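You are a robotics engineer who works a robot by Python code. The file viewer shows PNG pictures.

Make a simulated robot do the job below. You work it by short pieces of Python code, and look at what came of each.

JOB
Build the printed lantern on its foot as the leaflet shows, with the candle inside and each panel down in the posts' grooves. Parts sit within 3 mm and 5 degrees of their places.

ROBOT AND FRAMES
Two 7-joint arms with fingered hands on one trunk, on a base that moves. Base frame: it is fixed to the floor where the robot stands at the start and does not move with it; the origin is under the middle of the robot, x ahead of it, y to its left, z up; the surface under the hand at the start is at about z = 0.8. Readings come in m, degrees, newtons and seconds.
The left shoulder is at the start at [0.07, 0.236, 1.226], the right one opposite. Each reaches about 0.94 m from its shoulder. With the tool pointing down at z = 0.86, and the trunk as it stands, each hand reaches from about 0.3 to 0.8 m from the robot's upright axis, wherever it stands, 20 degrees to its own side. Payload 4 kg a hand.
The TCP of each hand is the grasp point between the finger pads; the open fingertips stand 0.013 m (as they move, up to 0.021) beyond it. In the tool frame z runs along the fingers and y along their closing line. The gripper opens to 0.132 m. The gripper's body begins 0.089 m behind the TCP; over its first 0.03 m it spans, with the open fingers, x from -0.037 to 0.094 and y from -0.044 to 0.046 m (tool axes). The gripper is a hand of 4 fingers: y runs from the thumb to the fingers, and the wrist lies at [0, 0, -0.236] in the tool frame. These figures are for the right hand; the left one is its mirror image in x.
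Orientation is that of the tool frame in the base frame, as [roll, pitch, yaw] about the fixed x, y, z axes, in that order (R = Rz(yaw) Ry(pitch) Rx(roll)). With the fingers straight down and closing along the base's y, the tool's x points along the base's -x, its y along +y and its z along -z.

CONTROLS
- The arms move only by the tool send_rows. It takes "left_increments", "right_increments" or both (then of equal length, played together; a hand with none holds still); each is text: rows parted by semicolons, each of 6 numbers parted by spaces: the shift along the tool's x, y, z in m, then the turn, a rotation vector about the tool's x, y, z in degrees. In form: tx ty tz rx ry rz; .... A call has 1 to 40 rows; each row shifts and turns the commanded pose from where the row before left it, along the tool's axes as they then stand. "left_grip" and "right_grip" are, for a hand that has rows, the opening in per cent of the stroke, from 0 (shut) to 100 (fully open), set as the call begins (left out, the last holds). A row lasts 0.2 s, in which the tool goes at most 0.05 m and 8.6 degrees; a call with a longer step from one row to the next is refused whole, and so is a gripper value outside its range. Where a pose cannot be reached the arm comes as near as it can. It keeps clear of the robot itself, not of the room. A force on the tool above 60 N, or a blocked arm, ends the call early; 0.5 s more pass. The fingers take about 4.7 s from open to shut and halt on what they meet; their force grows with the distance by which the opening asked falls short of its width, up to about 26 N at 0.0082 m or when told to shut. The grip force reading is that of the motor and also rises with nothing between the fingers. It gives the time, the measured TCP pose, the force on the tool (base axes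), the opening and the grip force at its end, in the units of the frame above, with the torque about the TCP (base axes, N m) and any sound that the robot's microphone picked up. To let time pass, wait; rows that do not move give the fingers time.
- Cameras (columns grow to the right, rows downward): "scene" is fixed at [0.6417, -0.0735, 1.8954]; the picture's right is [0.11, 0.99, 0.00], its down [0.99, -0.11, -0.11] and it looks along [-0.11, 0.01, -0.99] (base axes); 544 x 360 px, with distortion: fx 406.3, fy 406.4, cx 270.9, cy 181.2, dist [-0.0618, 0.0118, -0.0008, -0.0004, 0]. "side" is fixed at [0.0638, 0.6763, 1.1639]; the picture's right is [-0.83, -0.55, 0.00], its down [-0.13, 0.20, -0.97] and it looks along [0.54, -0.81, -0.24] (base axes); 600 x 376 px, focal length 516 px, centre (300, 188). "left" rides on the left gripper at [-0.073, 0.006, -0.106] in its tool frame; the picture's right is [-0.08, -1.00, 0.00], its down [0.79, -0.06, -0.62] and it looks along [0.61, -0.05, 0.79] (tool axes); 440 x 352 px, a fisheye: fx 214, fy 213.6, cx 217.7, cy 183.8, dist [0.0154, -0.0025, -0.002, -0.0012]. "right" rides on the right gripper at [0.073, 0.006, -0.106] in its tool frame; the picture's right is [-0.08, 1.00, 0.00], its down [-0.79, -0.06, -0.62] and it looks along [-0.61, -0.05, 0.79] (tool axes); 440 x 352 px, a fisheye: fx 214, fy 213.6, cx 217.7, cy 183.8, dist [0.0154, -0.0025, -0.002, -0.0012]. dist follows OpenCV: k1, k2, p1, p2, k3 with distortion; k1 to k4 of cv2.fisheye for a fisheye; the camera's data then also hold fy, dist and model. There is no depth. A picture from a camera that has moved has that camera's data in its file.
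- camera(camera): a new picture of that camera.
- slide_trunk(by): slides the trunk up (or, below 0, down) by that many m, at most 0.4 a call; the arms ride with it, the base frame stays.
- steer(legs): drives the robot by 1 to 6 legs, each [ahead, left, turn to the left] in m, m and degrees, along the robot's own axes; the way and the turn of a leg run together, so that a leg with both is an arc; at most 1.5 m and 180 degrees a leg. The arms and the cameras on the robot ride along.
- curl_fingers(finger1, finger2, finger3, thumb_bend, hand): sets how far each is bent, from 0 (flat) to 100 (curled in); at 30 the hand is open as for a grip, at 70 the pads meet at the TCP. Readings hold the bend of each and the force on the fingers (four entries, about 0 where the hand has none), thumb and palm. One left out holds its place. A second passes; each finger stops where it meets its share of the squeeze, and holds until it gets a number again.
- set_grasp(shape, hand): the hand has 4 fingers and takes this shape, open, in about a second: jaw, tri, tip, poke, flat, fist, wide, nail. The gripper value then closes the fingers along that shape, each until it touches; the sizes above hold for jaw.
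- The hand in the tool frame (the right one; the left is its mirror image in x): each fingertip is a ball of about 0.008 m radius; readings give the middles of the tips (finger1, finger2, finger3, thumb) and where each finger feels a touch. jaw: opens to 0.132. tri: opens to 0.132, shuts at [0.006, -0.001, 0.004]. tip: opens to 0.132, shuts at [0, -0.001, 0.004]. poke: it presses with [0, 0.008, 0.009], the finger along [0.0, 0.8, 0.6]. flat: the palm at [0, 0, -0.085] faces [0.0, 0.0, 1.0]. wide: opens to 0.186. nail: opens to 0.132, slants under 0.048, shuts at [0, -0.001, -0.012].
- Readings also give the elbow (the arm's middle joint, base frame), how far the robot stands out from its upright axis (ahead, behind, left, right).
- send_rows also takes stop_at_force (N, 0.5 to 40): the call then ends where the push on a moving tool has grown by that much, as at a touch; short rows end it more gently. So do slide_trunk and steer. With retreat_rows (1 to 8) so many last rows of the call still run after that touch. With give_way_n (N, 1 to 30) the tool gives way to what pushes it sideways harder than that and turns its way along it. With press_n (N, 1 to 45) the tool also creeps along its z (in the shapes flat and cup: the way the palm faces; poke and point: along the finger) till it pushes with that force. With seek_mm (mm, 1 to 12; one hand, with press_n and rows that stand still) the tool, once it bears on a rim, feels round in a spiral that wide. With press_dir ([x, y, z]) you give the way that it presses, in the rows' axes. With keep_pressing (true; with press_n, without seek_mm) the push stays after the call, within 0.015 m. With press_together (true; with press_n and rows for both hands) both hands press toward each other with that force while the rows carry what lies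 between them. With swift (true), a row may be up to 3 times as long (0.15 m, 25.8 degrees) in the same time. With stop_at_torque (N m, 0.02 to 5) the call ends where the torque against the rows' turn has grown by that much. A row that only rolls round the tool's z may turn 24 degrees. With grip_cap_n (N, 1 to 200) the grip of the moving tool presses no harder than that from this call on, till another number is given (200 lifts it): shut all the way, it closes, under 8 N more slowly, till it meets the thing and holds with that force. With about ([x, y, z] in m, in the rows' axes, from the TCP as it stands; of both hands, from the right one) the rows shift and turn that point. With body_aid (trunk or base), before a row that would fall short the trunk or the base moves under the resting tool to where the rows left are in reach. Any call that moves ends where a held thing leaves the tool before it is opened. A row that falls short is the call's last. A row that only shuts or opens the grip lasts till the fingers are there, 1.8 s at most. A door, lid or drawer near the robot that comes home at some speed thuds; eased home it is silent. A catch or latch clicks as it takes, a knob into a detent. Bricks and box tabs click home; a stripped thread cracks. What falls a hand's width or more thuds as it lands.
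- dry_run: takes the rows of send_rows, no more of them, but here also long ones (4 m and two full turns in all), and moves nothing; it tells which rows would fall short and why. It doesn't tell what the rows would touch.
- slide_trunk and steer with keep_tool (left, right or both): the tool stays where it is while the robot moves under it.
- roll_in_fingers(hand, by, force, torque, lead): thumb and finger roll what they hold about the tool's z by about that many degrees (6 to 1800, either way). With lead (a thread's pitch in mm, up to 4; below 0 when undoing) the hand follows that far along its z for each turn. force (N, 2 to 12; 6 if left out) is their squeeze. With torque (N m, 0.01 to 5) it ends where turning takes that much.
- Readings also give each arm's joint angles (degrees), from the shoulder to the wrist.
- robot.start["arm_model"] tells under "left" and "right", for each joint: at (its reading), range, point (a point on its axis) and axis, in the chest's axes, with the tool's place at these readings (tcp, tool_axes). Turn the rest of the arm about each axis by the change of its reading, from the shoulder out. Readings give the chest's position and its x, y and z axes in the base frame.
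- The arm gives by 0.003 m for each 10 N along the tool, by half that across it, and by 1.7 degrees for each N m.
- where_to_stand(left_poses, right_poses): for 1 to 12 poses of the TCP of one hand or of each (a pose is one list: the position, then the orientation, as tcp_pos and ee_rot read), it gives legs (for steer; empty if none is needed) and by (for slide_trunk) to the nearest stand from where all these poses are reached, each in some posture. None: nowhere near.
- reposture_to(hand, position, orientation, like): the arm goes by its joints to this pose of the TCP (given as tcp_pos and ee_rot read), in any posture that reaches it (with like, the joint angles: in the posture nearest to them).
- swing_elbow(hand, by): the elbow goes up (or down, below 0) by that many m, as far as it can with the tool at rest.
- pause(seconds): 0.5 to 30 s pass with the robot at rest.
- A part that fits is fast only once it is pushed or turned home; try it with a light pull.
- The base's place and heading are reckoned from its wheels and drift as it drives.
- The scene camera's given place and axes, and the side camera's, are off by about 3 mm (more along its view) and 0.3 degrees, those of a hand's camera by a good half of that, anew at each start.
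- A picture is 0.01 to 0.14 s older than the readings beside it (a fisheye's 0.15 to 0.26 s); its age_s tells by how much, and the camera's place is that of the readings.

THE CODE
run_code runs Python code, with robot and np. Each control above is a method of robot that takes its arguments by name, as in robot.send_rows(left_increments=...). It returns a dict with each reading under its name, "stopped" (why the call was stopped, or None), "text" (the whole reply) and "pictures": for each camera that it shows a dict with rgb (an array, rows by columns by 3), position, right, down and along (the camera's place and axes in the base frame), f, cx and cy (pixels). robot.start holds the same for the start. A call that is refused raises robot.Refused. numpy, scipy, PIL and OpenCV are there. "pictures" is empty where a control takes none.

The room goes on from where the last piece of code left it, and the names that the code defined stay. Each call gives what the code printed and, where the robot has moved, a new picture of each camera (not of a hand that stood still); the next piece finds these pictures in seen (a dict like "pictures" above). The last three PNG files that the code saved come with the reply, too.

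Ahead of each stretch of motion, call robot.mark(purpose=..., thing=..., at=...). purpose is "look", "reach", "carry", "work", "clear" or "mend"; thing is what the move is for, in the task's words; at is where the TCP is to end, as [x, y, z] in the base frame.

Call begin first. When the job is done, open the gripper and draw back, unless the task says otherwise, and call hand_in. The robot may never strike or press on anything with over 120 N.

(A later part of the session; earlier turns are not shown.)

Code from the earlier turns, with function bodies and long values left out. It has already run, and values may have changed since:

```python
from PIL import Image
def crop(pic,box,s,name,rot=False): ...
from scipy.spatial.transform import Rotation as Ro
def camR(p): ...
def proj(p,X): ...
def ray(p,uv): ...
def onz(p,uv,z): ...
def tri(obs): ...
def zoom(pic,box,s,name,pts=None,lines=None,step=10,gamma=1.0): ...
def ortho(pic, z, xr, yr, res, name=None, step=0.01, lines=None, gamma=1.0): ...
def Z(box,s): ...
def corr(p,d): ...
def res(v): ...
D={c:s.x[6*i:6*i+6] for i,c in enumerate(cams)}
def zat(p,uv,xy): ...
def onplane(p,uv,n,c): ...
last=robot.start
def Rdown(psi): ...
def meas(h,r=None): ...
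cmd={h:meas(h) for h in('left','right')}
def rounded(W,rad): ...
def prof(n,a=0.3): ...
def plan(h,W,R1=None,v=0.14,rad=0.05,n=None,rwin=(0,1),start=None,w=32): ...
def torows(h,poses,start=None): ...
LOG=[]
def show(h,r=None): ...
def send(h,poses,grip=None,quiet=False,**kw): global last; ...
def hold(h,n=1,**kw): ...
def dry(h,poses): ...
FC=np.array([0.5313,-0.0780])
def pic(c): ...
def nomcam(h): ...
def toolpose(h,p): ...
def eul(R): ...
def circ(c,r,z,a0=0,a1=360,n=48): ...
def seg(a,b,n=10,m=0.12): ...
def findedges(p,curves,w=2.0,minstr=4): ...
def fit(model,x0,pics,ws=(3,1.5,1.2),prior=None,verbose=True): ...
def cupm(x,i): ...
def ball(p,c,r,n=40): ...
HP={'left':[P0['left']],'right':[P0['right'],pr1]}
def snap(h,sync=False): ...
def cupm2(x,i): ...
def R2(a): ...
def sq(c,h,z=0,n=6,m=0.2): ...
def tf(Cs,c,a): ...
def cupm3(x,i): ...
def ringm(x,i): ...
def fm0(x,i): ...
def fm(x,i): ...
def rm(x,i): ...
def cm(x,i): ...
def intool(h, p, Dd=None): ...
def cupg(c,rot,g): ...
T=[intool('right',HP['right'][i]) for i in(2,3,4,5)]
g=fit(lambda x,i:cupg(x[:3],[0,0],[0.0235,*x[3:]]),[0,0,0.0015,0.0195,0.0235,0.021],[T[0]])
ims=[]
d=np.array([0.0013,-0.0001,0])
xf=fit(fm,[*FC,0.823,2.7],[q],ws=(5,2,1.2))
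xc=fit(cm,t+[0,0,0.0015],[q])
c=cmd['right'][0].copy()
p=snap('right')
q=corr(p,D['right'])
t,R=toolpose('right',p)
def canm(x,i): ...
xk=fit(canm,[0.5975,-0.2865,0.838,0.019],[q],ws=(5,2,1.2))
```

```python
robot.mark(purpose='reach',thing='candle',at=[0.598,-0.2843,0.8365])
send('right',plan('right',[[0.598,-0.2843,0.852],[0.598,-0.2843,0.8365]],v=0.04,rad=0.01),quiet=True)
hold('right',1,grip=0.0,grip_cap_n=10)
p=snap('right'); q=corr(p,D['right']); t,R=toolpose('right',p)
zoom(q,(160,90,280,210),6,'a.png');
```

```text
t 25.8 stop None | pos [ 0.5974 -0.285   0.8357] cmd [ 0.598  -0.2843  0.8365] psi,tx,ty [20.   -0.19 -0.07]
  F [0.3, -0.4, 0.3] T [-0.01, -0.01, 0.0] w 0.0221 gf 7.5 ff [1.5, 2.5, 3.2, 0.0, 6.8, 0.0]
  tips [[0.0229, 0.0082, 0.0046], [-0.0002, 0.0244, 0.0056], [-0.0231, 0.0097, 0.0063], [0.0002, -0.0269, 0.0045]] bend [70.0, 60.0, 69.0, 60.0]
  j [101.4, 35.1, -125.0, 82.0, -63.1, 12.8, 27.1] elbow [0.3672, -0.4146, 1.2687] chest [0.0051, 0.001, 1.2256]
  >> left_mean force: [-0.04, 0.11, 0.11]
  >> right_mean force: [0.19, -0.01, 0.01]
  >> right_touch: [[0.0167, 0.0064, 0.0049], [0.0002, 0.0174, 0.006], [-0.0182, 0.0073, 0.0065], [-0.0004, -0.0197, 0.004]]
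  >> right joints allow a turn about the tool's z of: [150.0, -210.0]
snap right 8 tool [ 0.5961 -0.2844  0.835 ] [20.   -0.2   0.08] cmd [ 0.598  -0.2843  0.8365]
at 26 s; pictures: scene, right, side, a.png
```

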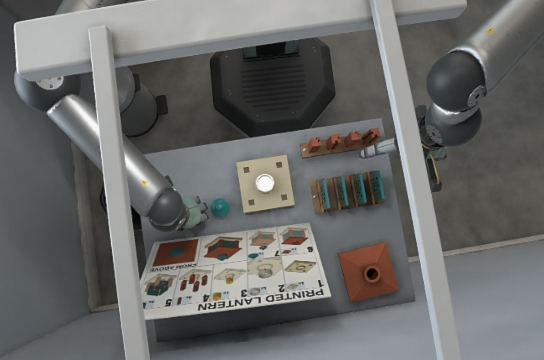

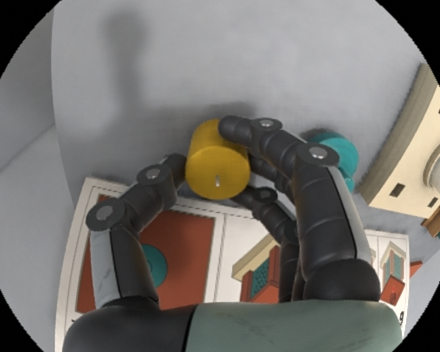

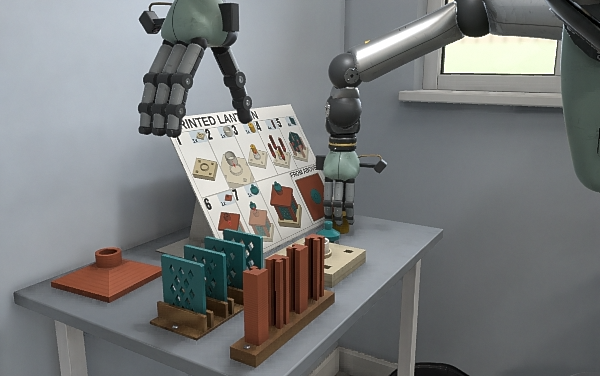

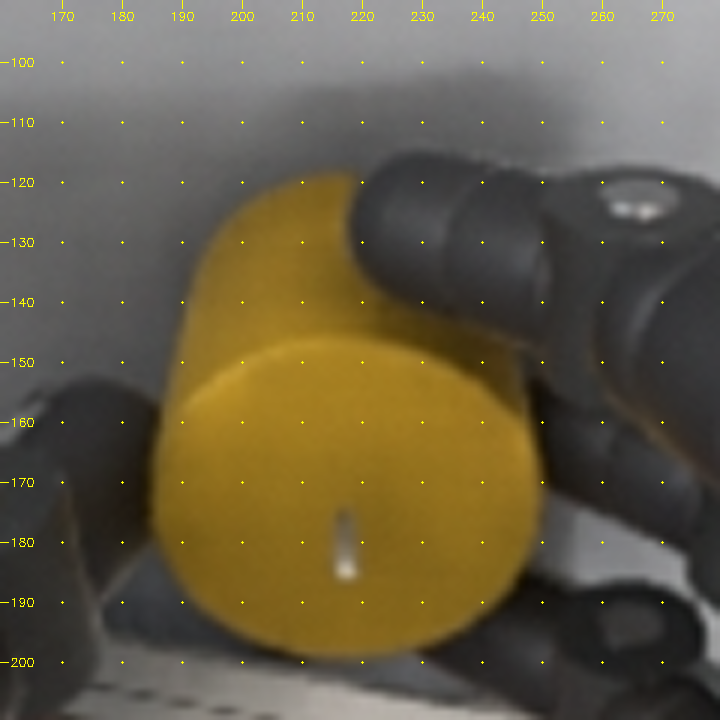

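```python
c=cmd['right'][0].copy()
robot.mark(purpose='carry',thing='candle',at=[0.533,-0.077,0.863])
ps=plan('right',[[c[0],c[1],0.935],[0.533,-0.077,0.935],[0.533,-0.077,0.895]],v=0.12,rad=[0.05,0.03])
send('right',ps+[ps[-1]]*2)
p=snap('right'); q=corr(p,D['right']); t,R=toolpose('right',p)
xf=fit(fm,[*FC,0.823,2.7],[q],ws=(5,2,1.2)); print('foot-tool',xf[:3]-t)
def cang(c,rot,H=0.039,r=0.0189,psi=20):
    R=Ro.from_euler('xy',rot,degrees=True)
    Cs=[circ((0,0),r,0,-100,20),circ((0,0),r,0,150,240,20),circ((0,0),r,0,75,95,6),circ((0,0),r,-H,185,245,20),seg([-r*.2,-r*.98,0],[-r*.2,-r*.98,-H],12)]
    return [R.apply(C@R2(psi).T)+c for C in Cs]
q8=corr(HP['right'][8],D['right']); t8,_=toolpose('right',HP['right'][8])
x8=fit(lambda x,i:cang(x[:3],[0,0],x[3]),[*(t8+[0,0,0.003]),0.039],[q8]); print(x8[:3]-t8)
xk=fit(lambda x,i:cang(x[:3],x[3:],x8[3]),[*(t+x8[:3]-t8),0,0],[q]); print(xk[:3]-t)
def cm2(x,i): return [circ(x[:2],0.0202,xf[2]+0.024,190,280,20),circ(x[:2],0.0235,xf[2]+0.024,280,320,10)]
xc=fit(cm2,xf[:2],[q]); print('cup-foot',xc-xf[:2])
bot=xk[:3]+Ro.from_euler('xy',xk[3:],degrees=True).apply([0,0,-x8[3]]); print('cup - candle bottom',xc-bot[:2],bot[2]-xf[2])
zoom(q,(165,85,275,210),8,'a.png',lines=cang(xk[:3],xk[3:],x8[3])+cm2(xc,0));
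```

```text
t 29.7 stop None | pos [ 0.5313 -0.0768  0.8918] cmd [ 0.533 -0.077  0.895] psi,tx,ty [20.    0.06  0.13]
  F [0.2, -0.2, -0.4] T [-0.01, 0.0, -0.05] w 0.022 gf 7.6 ff [1.7, 2.6, 3.2, 0.0, 6.7, 0.0]
  tips [[0.0229, 0.0082, 0.0046], [-0.0002, 0.0244, 0.0056], [-0.0231, 0.0097, 0.0063], [0.0002, -0.0269, 0.0045]] bend [70.0, 60.0, 69.0, 60.0]
  j [104.1, 18.4, -113.3, 95.4, -69.9, 11.4, 56.3] elbow [0.4015, -0.3205, 1.2963] chest [0.005, -0.0001, 1.2246]
  >> left_mean force: [0.08, -0.15, 0.18]
  >> right_mean force: [0.01, 0.3, -0.39]
  >> right_touch: [[0.0167, 0.0061, 0.005], [-0.0001, 0.0176, 0.0057], [-0.0181, 0.0072, 0.0059], [0.0005, -0.0201, 0.0041]]
  >> right joints allow a turn about the tool's z of: [120.0, -240.0]
snap right 9 tool [ 0.5318 -0.0762  0.8933] [20.07  0.12  0.13] cmd [ 0.533 -0.077  0.895]
fit [ 0.5321 -0.0771  0.8237  2.7043] n 114 med 0.097
foot-tool [ 0.0004 -0.001  -0.0696]
fit [ 0.5977 -0.2841  0.8384  0.0405] n 105 med 0.109
[0.0016 0.0003 0.0034]
fit [ 0.5332 -0.0756  0.8964 -0.012   0.4993] n 103 med 0.18
[0.0014 0.0006 0.0031]
fit [ 0.5333 -0.0771] n 27 med 0.193
cup-foot [0.0012 0.    ]
cup - candle bottom [ 0.0005 -0.0015] 0.03214938158067049
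at 30 s; pictures: scene, right, side, a.png
```

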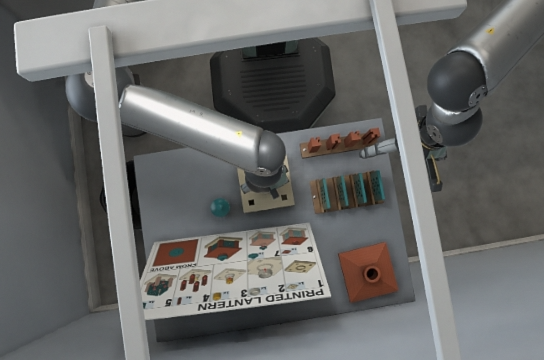

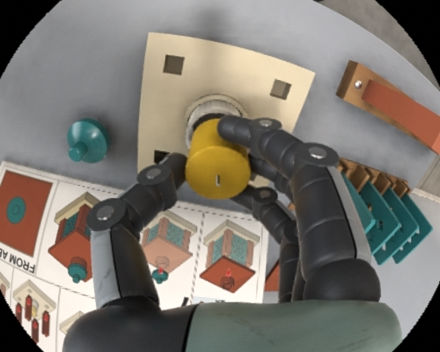

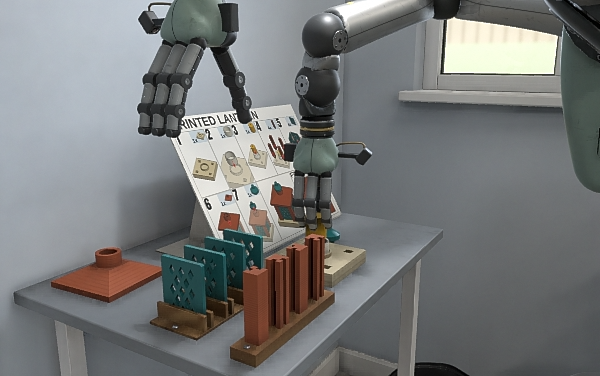

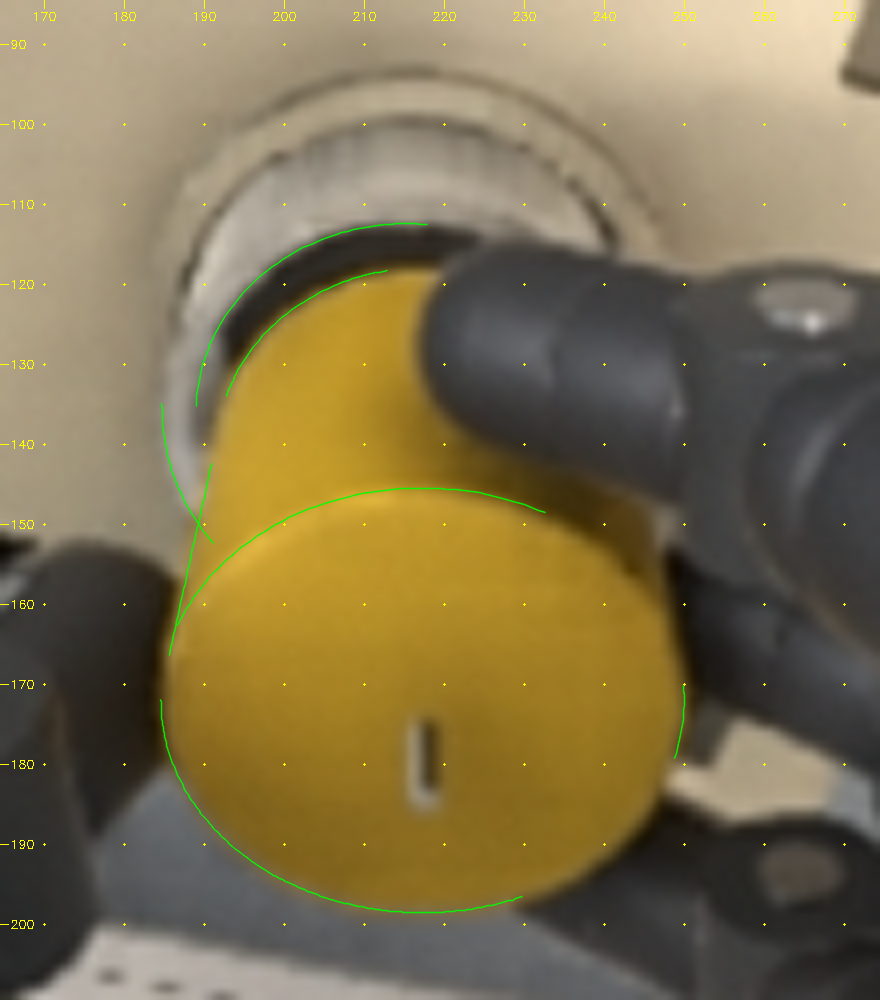

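```python
c=cmd['right'][0]+[0.0004,-0.0008,0]
robot.mark(purpose='carry',thing='candle',at=[c[0],c[1],0.864])
send('right',plan('right',[[c[0],c[1],0.891],[c[0],c[1],0.8625]],v=0.018,rad=0.003),stop_at_force=4)
p=snap('right'); q=corr(p,D['right']); t,R=toolpose('right',p)
xf=fit(fm,[*FC,0.823,2.7],[q],ws=(5,2,1.2)); print('foot-tool',xf[:3]-t)
xk=fit(lambda x,i:cang(x[:3],x[3:],x8[3])[:3],[*(t+x8[:3]-t8),0,0],[q],prior=[1,1,1,1,1]); print(xk[:3]-t, 'top-foot',xk[:3]-xf[:3])
zoom(q,(165,85,275,210),7,'a.png');
```

```text
t 32.2 stop stopped in row 10 (right hand): the force on the tool changed by as much as was asked; the commanded pose now lies on the row's line, as far along as the tool got | pos [ 0.5319 -0.0776  0.8667] cmd [ 0.5319 -0.0776  0.8667] psi,tx,ty [20.    0.15  0.16]
  F [0.2, 0.7, -0.1] T [0.02, 0.0, 0.01] w 0.022 gf 8.5 ff [2.2, 3.8, 4.5, 0.1, 8.7, 0.1]
  tips [[0.0229, 0.0082, 0.0046], [0.0002, 0.0241, 0.0048], [-0.0231, 0.0097, 0.0063], [0.0002, -0.0269, 0.0045]] bend [70.0, 61.0, 69.0, 60.0]
  j [101.7, 18.0, -115.2, 94.5, -67.4, 9.3, 55.9] elbow [0.4058, -0.3174, 1.2831] chest [0.0059, 0.0004, 1.2253]
  >> right_touch: [[0.0172, 0.005, 0.0047], [-0.0005, 0.0174, 0.0043], [-0.0182, 0.0071, 0.0065], [0.0001, -0.0198, 0.0041]]
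  >> right joints allow a turn about the tool's z of: [120.0, -240.0]
  >> stopped in row 10 (right hand): the force on the tool changed by as much as was asked; the commanded pose now lies on the row's line, as far along as the tool got
snap right 10 tool [ 0.5315 -0.0792  0.8674] [20.14  0.17  0.16] cmd [ 0.5319 -0.0776  0.8667]
fit [ 0.5323 -0.0779  0.8244  2.746 ] n 125 med 0.095
foot-tool [ 0.0008  0.0014 -0.043 ]
fit [ 0.5328 -0.0785  0.871   1.5146  0.9538] n 75 med 0.102
[0.0013 0.0008 0.0036] top-foot [ 0.0005 -0.0006  0.0466]
at 32 s; pictures: scene, right, side, a.png
```

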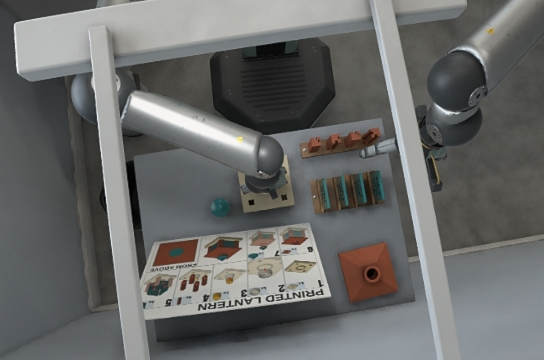

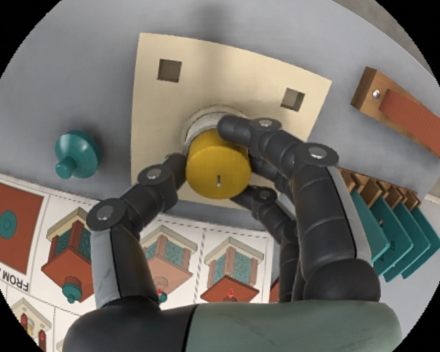

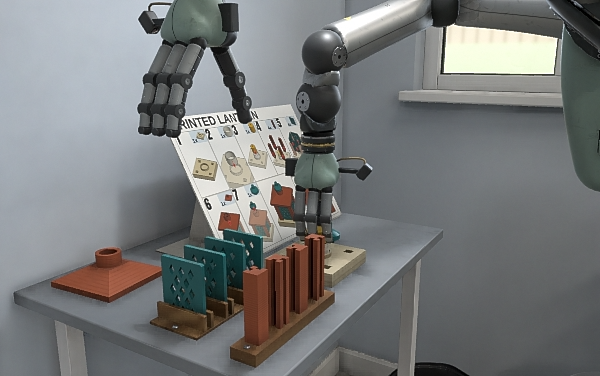

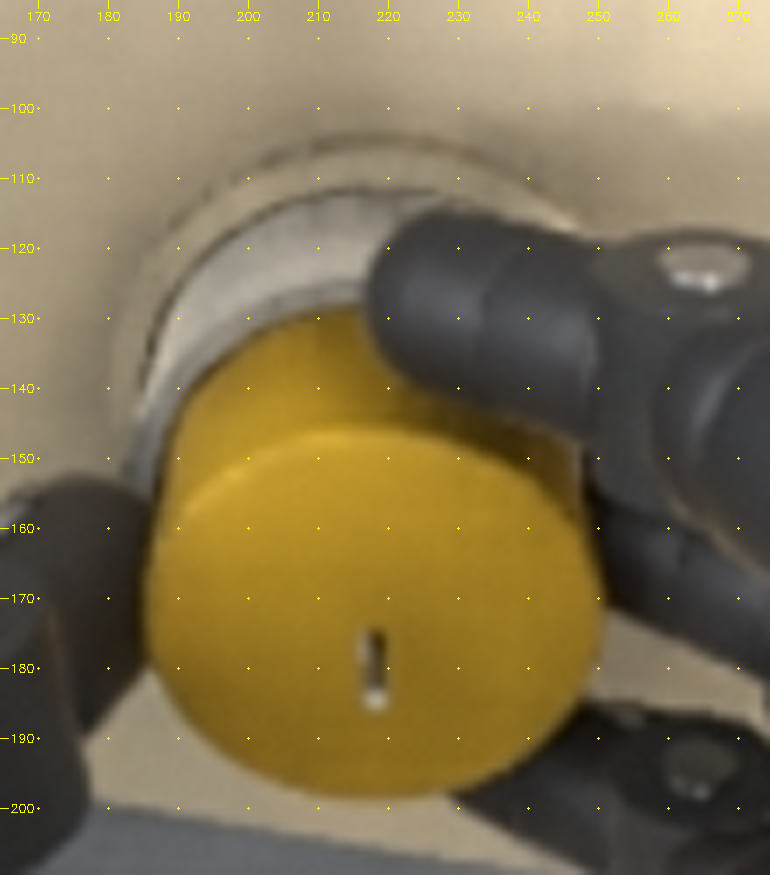

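```python
def jt(i,uv,x):
    q=intool('right',HP['right'][i]); return onplane(q,np.array(uv,float),[1,0,0],-x)
print('shut f1 dip,pip',jt(9,(265.5,122.5),0.034),jt(9,(319,152),0.035))
print('thumb -0.027',jt(9,(153,174),0.012),jt(9,(104,213),0.013))
print('f1 0.018',jt(3,(285.5,122.5),0.034),jt(3,(338,153),0.035))
print('f1 0.040',jt(1,(321,124.5),0.034),jt(1,(364.5,160.5),0.035))
print('thumb -0.042',jt(1,(133,175),0.012),jt(1,(89,219),0.013))
print('f1 .074',jt(0,(353.5,128.5),0.034),jt(0,(371,162),0.035))
print('thumb -.076',jt(0,(96,179),0.012),jt(0,(94,218),0.013))
for psi in(93,183,-87):
    dry('left',[(np.array([0.446,0.158,0.96]),Rdown(psi/2)),(np.array([0.446,0.158,0.90]),Rdown(psi)),(np.array([0.45,0.058,0.90]),Rdown(psi)),(np.array([0.45,0.058,1.03]),Rdown(psi))])
```

```text
shut f1 dip,pip [-0.034   0.0242  0.0155] [-0.035   0.0374  0.0445]
thumb -0.027 [-0.012  -0.0314  0.018 ] [-0.013  -0.0475  0.046 ]
f1 0.018 [-0.034   0.0333  0.016 ] [-0.035   0.0445  0.0455]
f1 0.040 [-0.034   0.0498  0.0184] [-0.035   0.0529  0.0506]
thumb -0.042 [-0.012  -0.0428  0.0174] [-0.013  -0.0541  0.0495]
f1 .074 [-0.034   0.0656  0.0222] [-0.035   0.0552  0.0517]
thumb -.076 [-0.012  -0.0663  0.0182] [-0.013  -0.0516  0.0489]
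every row is in reach
left fingertips at the last pose, as now bent (base frame): [[0.372, 0.077, 1.025], [0.374, 0.054, 1.025], [0.375, 0.031, 1.025], [0.523, 0.062, 1.026]]
every row is in reach
left fingertips at the last pose, as now bent (base frame): [[0.428, -0.017, 1.025], [0.451, -0.016, 1.025], [0.474, -0.015, 1.025], [0.443, 0.134, 1.026]]
left hand would fall short: row 2 (row 2: joint 3, 7 at its end (1 is at the shoulder); short by 0.005 m and 4.0 degrees; another posture of the arm reaches the last pose; with body_aid the robot looks for a place from which the rows are in reach)
left fingertips at the last pose, as now bent (base frame): [[0.523, 0.039, 1.025], [0.521, 0.062, 1.025], [0.52, 0.085, 1.025], [0.372, 0.054, 1.026]]
at 32 s; pictures: scene, side
```

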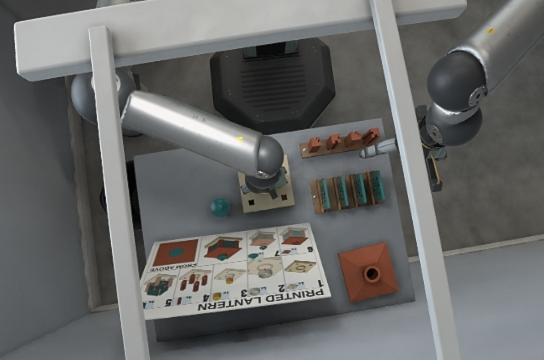

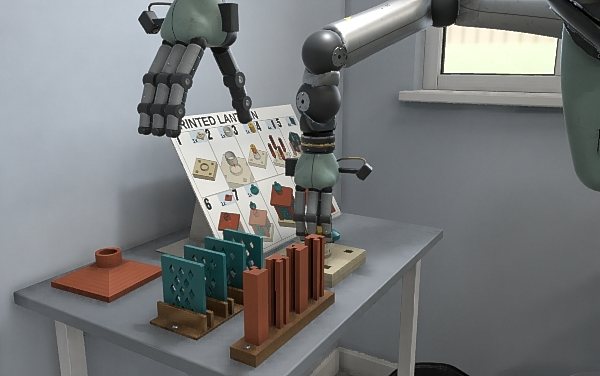

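```python
POST=[np.array(v) for v in([0.4501,0.0585],[0.4477,0.1084],[0.4454,0.1583],[0.4431,0.2081])]
def send2(pl,pr,gl=None,gr=None,**kw):
    global last
    a=dict(left_increments=torows('left',pl),right_increments=torows('right',pr))
    if gl is not None: a['left_grip']=gl/0.132*100
    if gr is not None: a['right_grip']=gr/0.132*100
    r=robot.send_rows(**a,**kw); last=r; LOG.append(r)
    cmd['left']=pl[-1]; cmd['right']=pr[-1]
    if r['stopped']:
        for h in cmd: cmd[h]=meas(h)
    show('left'); show('right'); return r
c=cmd['right'][0].copy()
PARK=[0.53,-0.345,0.96]
pr=plan('right',[[c[0],c[1],0.96],PARK],Rdown(90),v=0.16,rad=0.055,rwin=(0.15,1),w=40)
pl=plan('left',[[*POST[0],1.02],[*POST[0],0.94]],Rdown(92.7),rad=0.07,rwin=(0,0.85),n=20,w=36)
n=max(len(pl),len(pr)); print(len(pl),len(pr))
pr+= [pr[-1]]*(n-len(pr)); pl+=[pl[-1]]*(n-len(pl))
tx=robot.dry_run(left_increments=torows('left',pl),right_increments=torows('right',pr))['text']; print(tx)
if 'short' not in tx:
    robot.mark(purpose='clear',thing='candle',at=PARK)
    hold('right',1,grip=0.052,quiet=True)
    robot.mark(purpose='reach',thing='first post',at=[*POST[0],0.9005])
    send2(pl,pr,gl=0.040)
    p=snap('left'); pR=snap('right')
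```

```text
20 13
every row is in reach
left fingertips at the last pose, as now bent (base frame): [[0.372, 0.078, 0.935], [0.373, 0.055, 0.935], [0.375, 0.032, 0.935], [0.523, 0.062, 0.936]]
right fingertips at the last pose, as now bent (base frame): [[0.522, -0.369, 0.954], [0.506, -0.346, 0.954], [0.52, -0.323, 0.953], [0.557, -0.346, 0.955]]
t 39.4 stop None | pos [0.4455 0.0575 0.94  ] cmd [0.4501 0.0585 0.94  ] psi,tx,ty [92.9   0.28  0.31]
  F [0.4, 0.5, -1.0] T [-0.01, 0.0, -0.02] w 0.04 gf 0.0 ff [0.1, 0.1, 0.0, 0.0, 0.0, 0.1]
  tips [[-0.0227, 0.0274, 0.0043], [-0.0006, 0.0269, 0.0049], [0.0233, 0.0268, 0.0051], [0.0001, -0.0301, 0.0034]] bend [58.0, 58.0, 58.0, 58.0]
  j [114.7, 18.6, -114.0, 114.6, -66.3, 15.0, 6.9] elbow [0.3817, 0.3202, 1.356] chest [0.005, -0.0021, 1.2264]
  >> left joints allow a turn about the tool's z of: [190.0, -170.0]
  >> right joints allow a turn about the tool's z of: [220.0, -130.0]
t 39.4 stop None | pos [ 0.53   -0.3461  0.9604] cmd [ 0.53  -0.345  0.96 ] psi,tx,ty [89.9  0.1 -0. ]
  F [0.6, 1.3, -0.1] T [0.01, 0.01, 0.01] w 0.0517 gf 0.1 ff [0.1, 0.0, 0.0, 0.0, 0.0, 0.0]
  tips [[0.0232, 0.0336, 0.0053], [-0.0001, 0.0353, 0.0064], [-0.023, 0.0337, 0.0059], [0.0006, -0.0356, 0.0043]] bend [54.0, 54.0, 54.0, 54.0]
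  j [125.7, 48.5, -134.0, 101.5, -69.9, 19.2, -42.4] elbow [0.2821, -0.4821, 1.3497] chest [0.005, -0.0021, 1.2264]
  >> left joints allow a turn about the tool's z of: [190.0, -170.0]
  >> right joints allow a turn about the tool's z of: [220.0, -130.0]
snap left 1 tool [0.4462 0.0593 0.9402] [92.74  0.19  0.32] cmd [0.4501 0.0585 0.94  ]
snap right 11 tool [ 0.5288 -0.3467  0.9608] [89.96  0.1   0.02] cmd [ 0.53  -0.345  0.96 ]
at 39 s; pictures: scene, right, left, side
```

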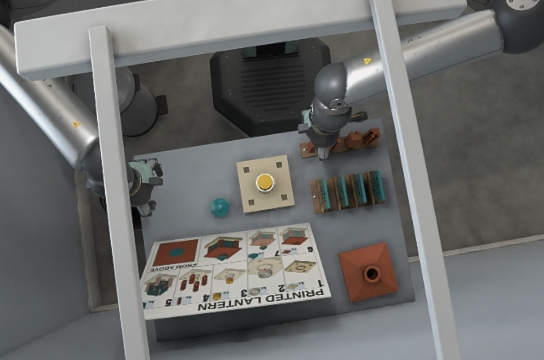

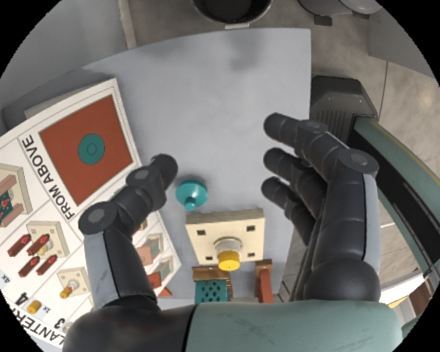

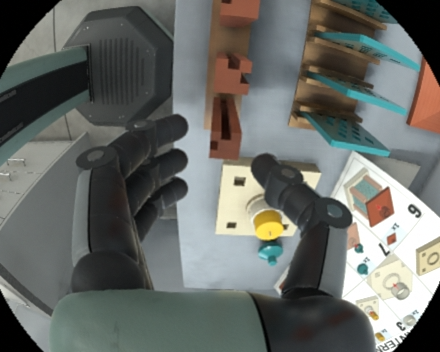

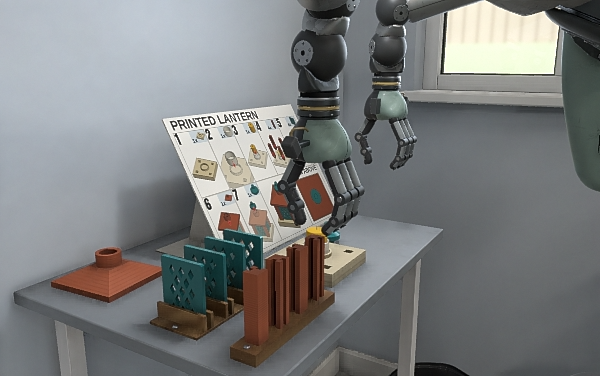

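```python
q=corr(p,D['left']); t,R=toolpose('left',p)
tips=t+R.apply(np.array([[-0.023,0.0275,0.005],[0,0.0275,0.005],[0.023,0.0275,0.005],[0,-0.030,0.004]]))
def boxl(c,a,hx,hy,z0,z1):
    P=np.array([[hx,hy],[-hx,hy],[-hx,-hy],[hx,-hy],[hx,hy]])
    L=[np.c_[P,np.full(5,z)] for z in(z0,z1)]+[np.array([[*v,z0],[*v,z1]]) for v in P[:4]]
    return tf(L,[c[0],c[1],0],a)
zoom(q,(150,45,300,215),6,'a.png',lines=[ball(q,tt,r) for tt,r in zip(tips,(.0078,.0078,.0078,.0095))]+boxl(POST[0],2.7,.011,.011,0.8152,0.9105),gamma=.7)
zoom(q,(195,45,265,170),9,'b.png',gamma=.6)
zoom(pR,(165,170,290,305),8,'c.png');
```

```text
at 39 s; pictures: a.png, b.png, c.png
```

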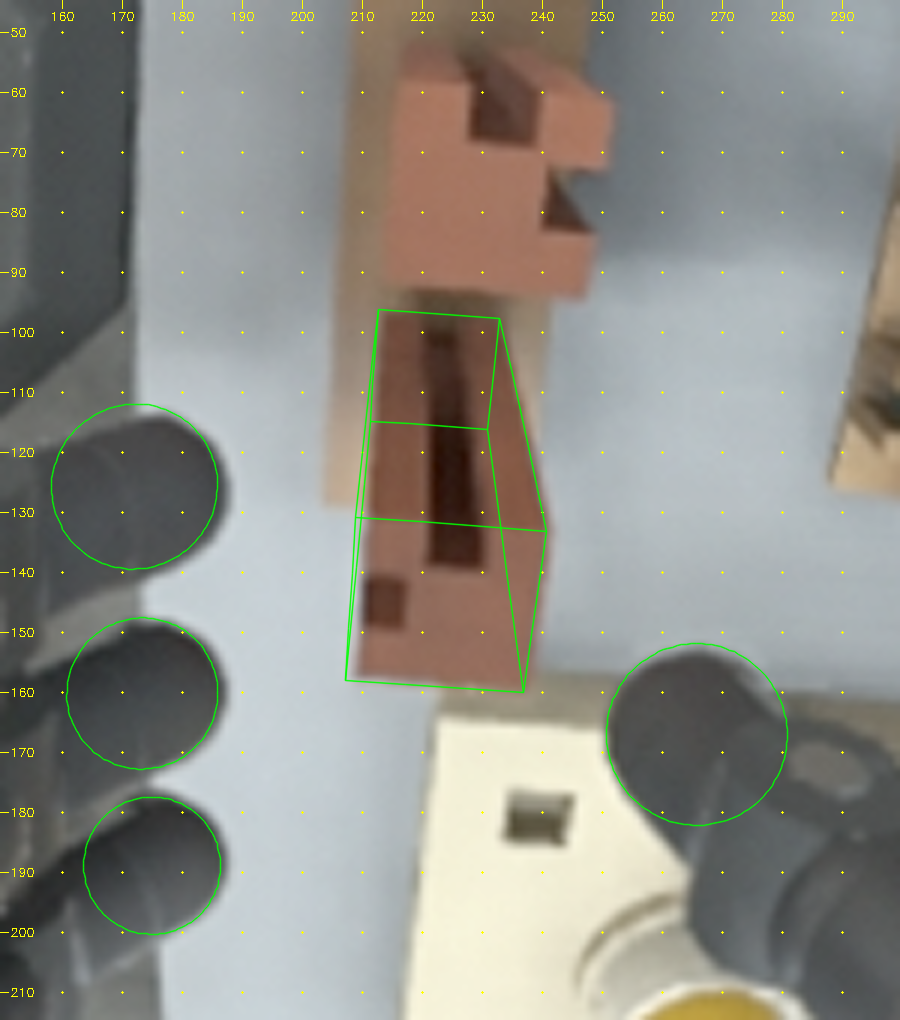

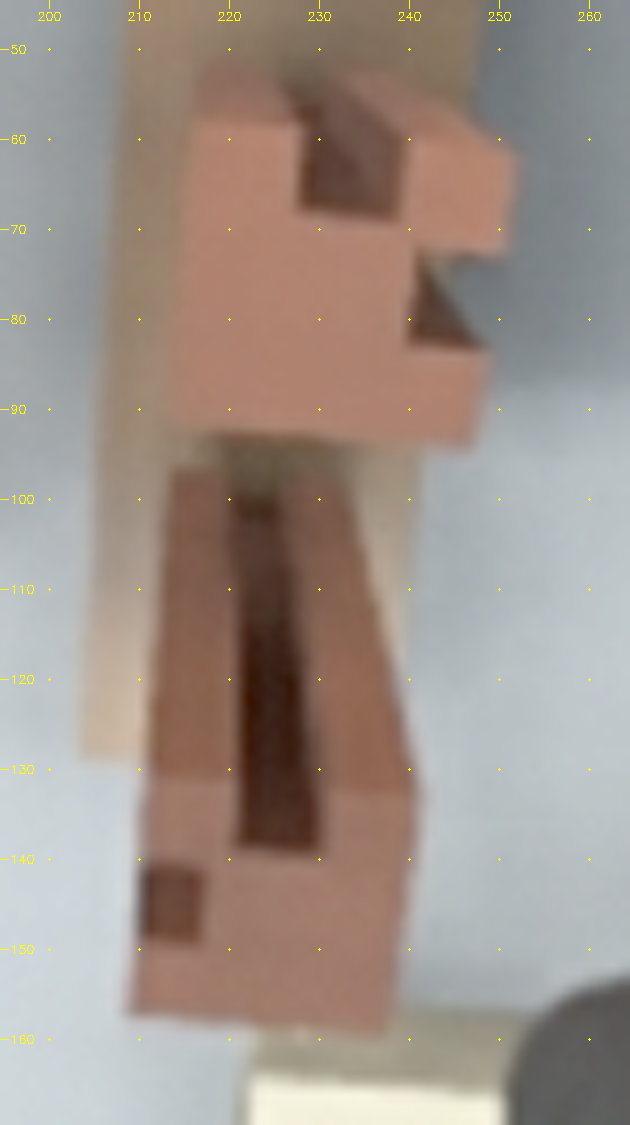

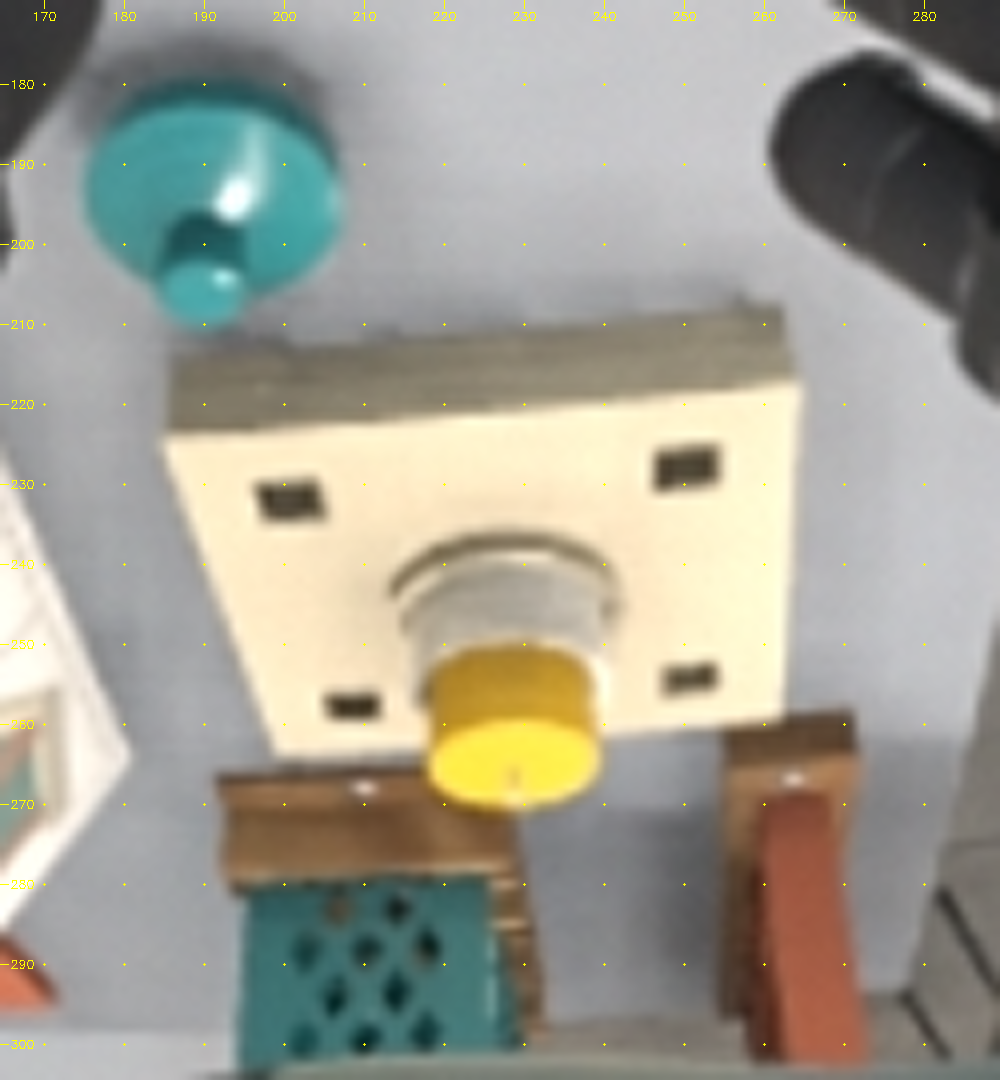

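```python
def outline(grooves,h=0.011,gw=0.0035,gd=0.0063):
    # grooves: list of face angles (0:+x, 90:+y ...) in the post's frame
    Cs=[]
    for a in(0,90,180,270):
        if a in grooves: P=[(h,-h),(h,-gw),(h-gd,-gw),(h-gd,gw),(h,gw),(h,h)]
        else: P=[(h,-h),(h,h)]
        for i in range(len(P)-1):
            L=np.hypot(*(np.array(P[i])-P[i+1]))
            Cs.append(seg([*P[i],0],[*P[i+1],0],max(3,int(L/0.0015)),0.0015/L)@R2(a).T)
    return Cs
GRV=[(90,180),(0,90),(90,180),(0,270)]
x1=fit(lambda x,i:tf(outline(GRV[1],*x[3:]),[x[0],x[1],0.9105],x[2]),[0.4485,0.1084,2.7,0.011,0.0035,0.0063],[q],ws=(2.5,1.5,1.2))
x0=fit(lambda x,i:tf(outline(GRV[0],*x[3:]),[x[0],x[1],0.9105],x[2]),[0.451,0.0585,2.7,0.011,0.0035,0.0063],[q],ws=(2,1.5,1.2))
def fmall(x,i=0): return tf(sq((0,0),0.0681,0,24,0.04)+sum([sq((a*.044,b*.044),.0075,0,4,0.25) for a in(1,-1) for b in(1,-1)],[]),x[:3],x[3])
xf=fit(fmall,[*FC,0.823,2.7],[q],ws=(2,1.5,1))
print(x0[:2]-t[:2])
tg=cmd['left'][0][:2]+(x0[:2]-t[:2])+[-0.001,-0.0006]
robot.mark(purpose='reach',thing='first post',at=[*x0[:2],0.9005])
send('left',plan('left',[[*tg,0.928],[*tg,0.9005]],v=0.04,rad=0.008),grip=0.034)
p=snap('left'); q=corr(p,D['left']); t,R=toolpose('left',p)
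x0=fit(lambda x,i:tf(outline(GRV[0]),x[:3],x[3]),[*t[:2],0.9105,2.7],[q],ws=(4,2,1.5,1.2)); print(x0[:3]-t)
zoom(q,(160,60,290,215),6,'a.png',lines=tf(outline(GRV[0]),x0[:3],x0[3]),gamma=.7);
```

```text
Traceback (most recent call last):
  File "code26", line 12, in <module>
    x1=fit(lambda x,i:tf(outline(GRV[1],*x[3:]),[x[0],x[1],0.9105],x[2]),[0.4485,0.1084,2.7,0.011,0.0035,0.0063],[q],ws=(2.5,1.5,1.2))
  File "code10", line 43, in fit
    s=least_squares(f,x,loss='soft_l1',f_scale=0.25,x_scale='jac'); x=s.x
  File "code10", line 40, in f
    for C,(e,n,ok) in zip(model(x,i),E[i]): r.append((((proj(p,C)-e)*n).sum(1))[ok])
                                                        ~~~~~~~~~^~
ValueError: operands could not be broadcast together with shapes (4,2) (5,2)
at 39 s; pictures: none, as the robot has not moved
```

```python
def outline(grooves,h=0.011,gw=0.0035,gd=0.0063):
    Cs=[]
    for a in(0,90,180,270):
        if a in grooves: P=[(h,-h),(h,-gw),(h-gd,-gw),(h-gd,gw),(h,gw),(h,h)]; n,m=4,0.25
        else: P=[(h,-h),(h,h)]; n,m=14,0.08
        for i in range(len(P)-1): Cs.append(seg([*P[i],0],[*P[i+1],0],n,m)@R2(a).T)
    return Cs
x1=fit(lambda x,i:tf(outline(GRV[1],*x[3:]),[x[0],x[1],0.9105],x[2]),[0.4485,0.1084,2.7,0.011,0.0035,0.0063],[q],ws=(2.5,1.5,1.2))
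x0=fit(lambda x,i:tf(outline(GRV[0],*x[3:]),[x[0],x[1],0.9105],x[2]),[0.451,0.0585,2.7,0.011,0.0035,0.0063],[q],ws=(2,1.5,1.2))
def fmall(x,i=0): return tf(sq((0,0),0.0681,0,24,0.04)+sum([sq((a*.044,b*.044),.0075,0,4,0.25) for a in(1,-1) for b in(1,-1)],[]),x[:3],x[3])
xf=fit(fmall,[*FC,0.823,2.7],[q],ws=(2,1.5,1))
print(x0[:2]-t[:2])
```

```text
fit [0.4489 0.1081 2.6793 0.011  0.0036 0.0059] n 67 med 0.105
fit [0.451  0.0587 2.8714 0.0108 0.0034 0.0056] n 68 med 0.11
fit [ 0.5318 -0.0784  0.822   2.5375] n 119 med 0.18
[ 0.0048 -0.0006]
at 39 s; pictures: none, as the robot has not moved
```

```python
outline.__defaults__=(0.011,0.0035,0.0059)
tg=cmd['left'][0][:2]+(x0[:2]-t[:2])+[-0.001,-0.0006]
robot.mark(purpose='reach',thing='first post',at=[*x0[:2],0.9005])
send('left',plan('left',[[*tg,0.928],[*tg,0.9005]],v=0.04,rad=0.008),grip=0.034)
p=snap('left'); q=corr(p,D['left']); t,R=toolpose('left',p)
x0=fit(lambda x,i:tf(outline(GRV[0]),x[:3],x[3]),[*t[:2],0.9105,2.7],[q],ws=(4,2,1.5,1.2)); print(x0[:3]-t)
zoom(q,(160,60,290,215),6,'a.png',lines=tf(outline(GRV[0]),x0[:3],x0[3]),gamma=.7);
```

```text
t 40.9 stop None | pos [0.4518 0.0559 0.9005] cmd [0.4539 0.0573 0.9005] psi,tx,ty [92.9   0.28  0.31]
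  F [0.1, 0.2, -0.1] T [0.01, -0.02, -0.01] w 0.0356 gf 0.0 ff [0.0, 0.0, 0.1, 0.0, 0.0, 0.0]
  tips [[-0.0228, 0.0249, 0.0052], [-0.0001, 0.0251, 0.0042], [0.0236, 0.0258, 0.0043], [-0.0004, -0.0271, 0.0027]] bend [60.0, 60.0, 60.0, 59.0]
  j [110.1, 17.2, -116.5, 112.2, -64.4, 10.5, 5.5] elbow [0.3958, 0.3116, 1.3301] chest [0.0053, -0.0022, 1.2264]
  >> left joints allow a turn about the tool's z of: [190.0, -170.0]
snap left 2 tool [0.4519 0.0572 0.9014] [92.7   0.28  0.38] cmd [0.4539 0.0573 0.9005]
fit [0.4522 0.0565 0.9095 2.5893] n 68 med 0.195
[ 0.0003 -0.0006  0.0081]
at 41 s; pictures: scene, left, side, a.png
```

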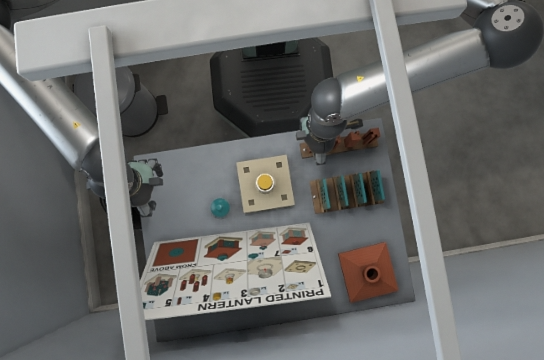

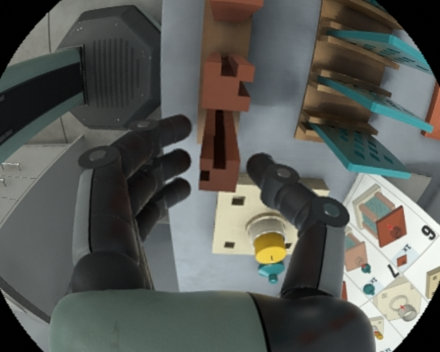

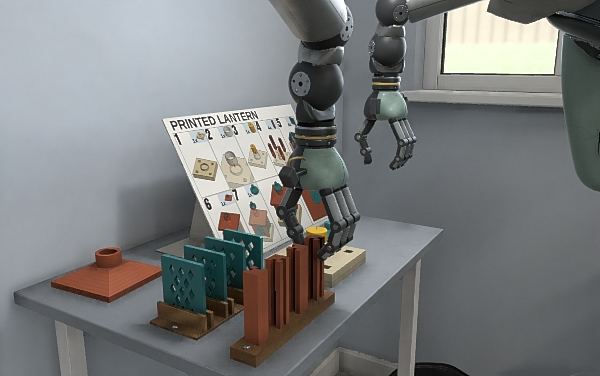

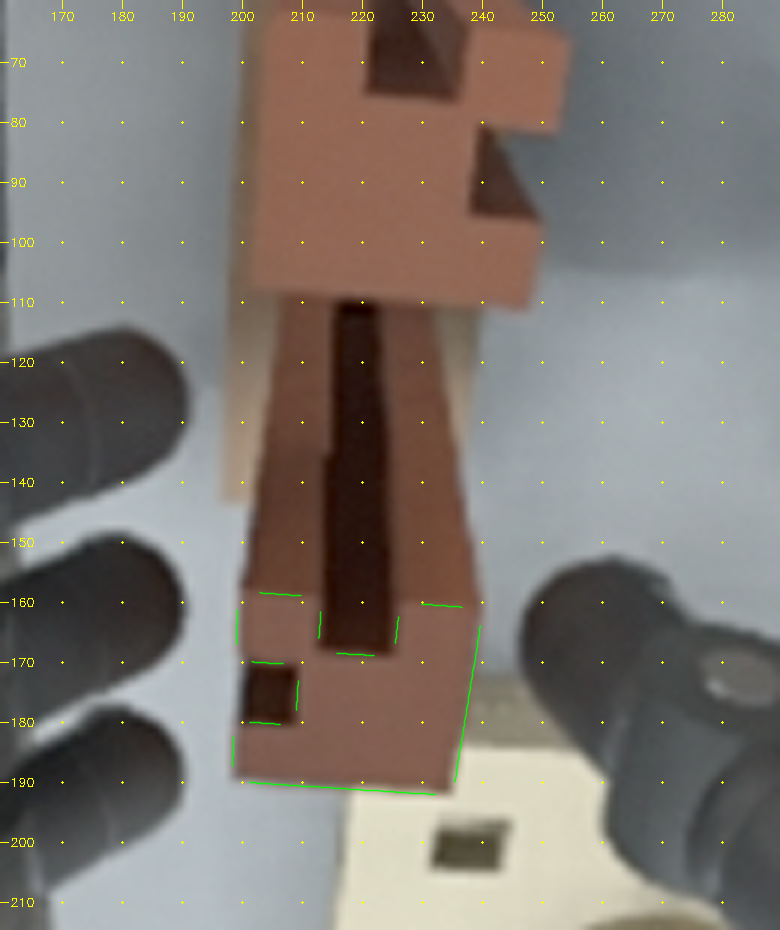

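```python
hold('left',1,grip=0.010,grip_cap_n=18)
p=snap('left'); q=corr(p,D['left']); t,R=toolpose('left',p)
x0=fit(lambda x,i:tf(outline(GRV[0]),x[:3],x[3]),[*t[:2],0.9105,2.7],[q],ws=(4,2,1.5,1.2)); print(x0[:3]-t)
zoom(q,(160,60,290,215),6,'a.png',lines=tf(outline(GRV[0]),x0[:3],x0[3]),gamma=.7);
```

```text
t 42.2 stop None | pos [0.4503 0.0561 0.9004] cmd [0.4539 0.0573 0.9005] psi,tx,ty [92.7   0.18  0.51]
  F [0.0, 0.3, 0.8] T [0.02, 0.06, -0.01] w 0.0165 gf 18.3 ff [0.0, 9.8, 0.0, 0.0, 8.8, 0.0]
  tips [[-0.023, 0.0092, 0.0022], [-0.0001, 0.0217, 0.0055], [0.0236, 0.009, 0.0011], [-0.0002, -0.0118, 0.001]] bend [70.0, 62.0, 70.0, 66.0]
  j [110.1, 17.3, -116.5, 112.1, -64.4, 10.7, 5.5] elbow [0.3958, 0.3116, 1.3301] chest [0.0051, -0.0022, 1.2264]
  >> left_mean force: [0.09, -0.05, 0.3]
  >> left_touch: [-, [0.001, 0.0171, 0.0055], -, [-0.0002, -0.0051, 0.0025]]
  >> right_mean force: [-0.16, -0.13, 0.16]
  >> left joints allow a turn about the tool's z of: [190.0, -170.0]
snap left 3 tool [0.4519 0.056  0.9008] [92.74  0.19  0.47] cmd [0.4539 0.0573 0.9005]
fit [0.4513 0.064  0.921  2.3069] n 25 med 0.127
[-0.0006  0.008   0.0202]
at 42 s; pictures: scene, left, side, a.png
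```

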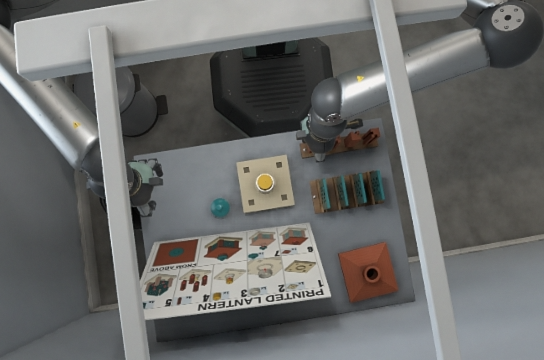

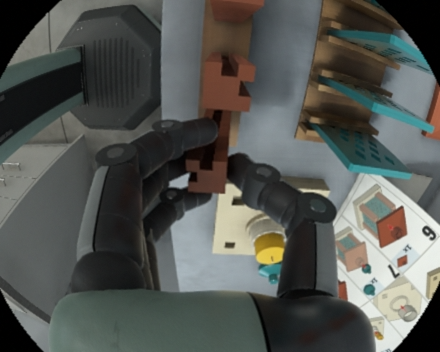

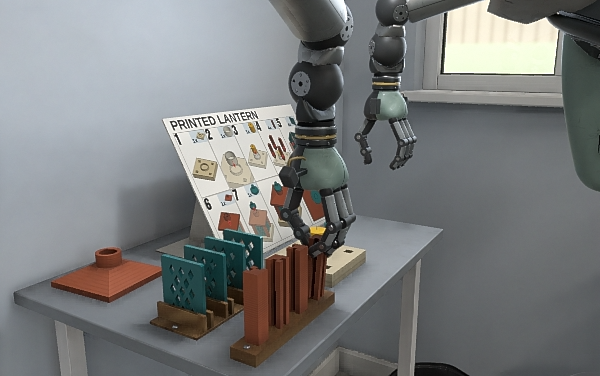

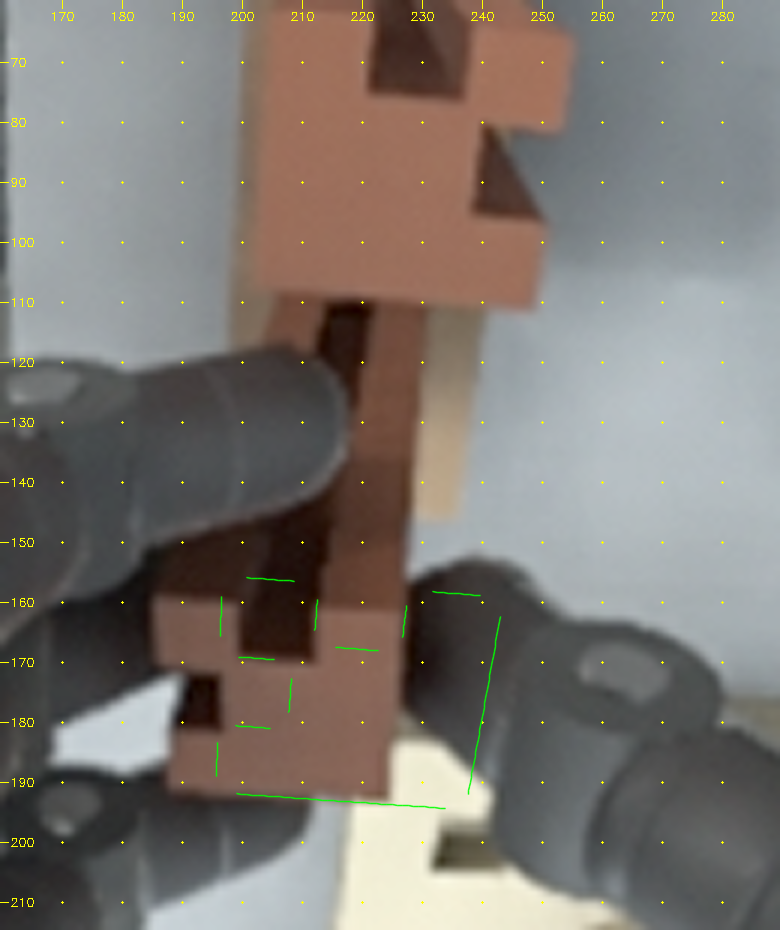

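```python
PH=0.095
def postm(x,grooves,psi,occl=True,bottom=True):
    # x: top centre, rotation vector (deg) of lean about base x,y, and yaw; psi = direction (deg, post frame) of the face toward the camera
    h=0.011
    Cs=outline(grooves)
    E=[seg([h,h,-0.002],[h,h,-0.012],5),seg([h,-h,-0.002],[h,-h,-PH],40,0.02)]
    E+= [seg([h,h,-0.012],[h,h,-0.022],5),seg([h,h,-0.080],[h,h,-PH],5)] if occl else [seg([h,h,-0.012],[h,h,-PH],36,0.02)]
    if bottom: E+=[seg([h,-h,-PH],[h,-0.003,-PH],6,0.2),seg([h,0.003,-PH],[h,h,-PH],6,0.2)]
    Cs+=[e@R2(psi).T for e in E]
    R=Ro.from_rotvec([x[3],x[4],0],degrees=True)*Ro.from_euler('z',x[5],degrees=True)
    return [R.apply(C)+x[:3] for C in Cs]
x0=fit(lambda x,i:postm(x,GRV[0],90,bottom=False),[t[0]-0.0062,t[1]-0.001,t[2]+0.009,0,-3.5,3],[q],ws=(3,2,1.5,1.2),prior=[1,1,1,.5,9,9]); print(x0[:3]-t)
zoom(q,(160,90,290,215),7,'a.png',lines=postm(x0,GRV[0],90),gamma=.7)
zoom(pic('side'),(270,180,360,310),8,'b.png',gamma=.7);
```

```text
fit [ 0.4454  0.0557  0.9117  0.5727 -4.0969  5.5623] n 116 med 0.15
[-0.0065 -0.0004  0.0109]
at 42 s; pictures: a.png, b.png
```

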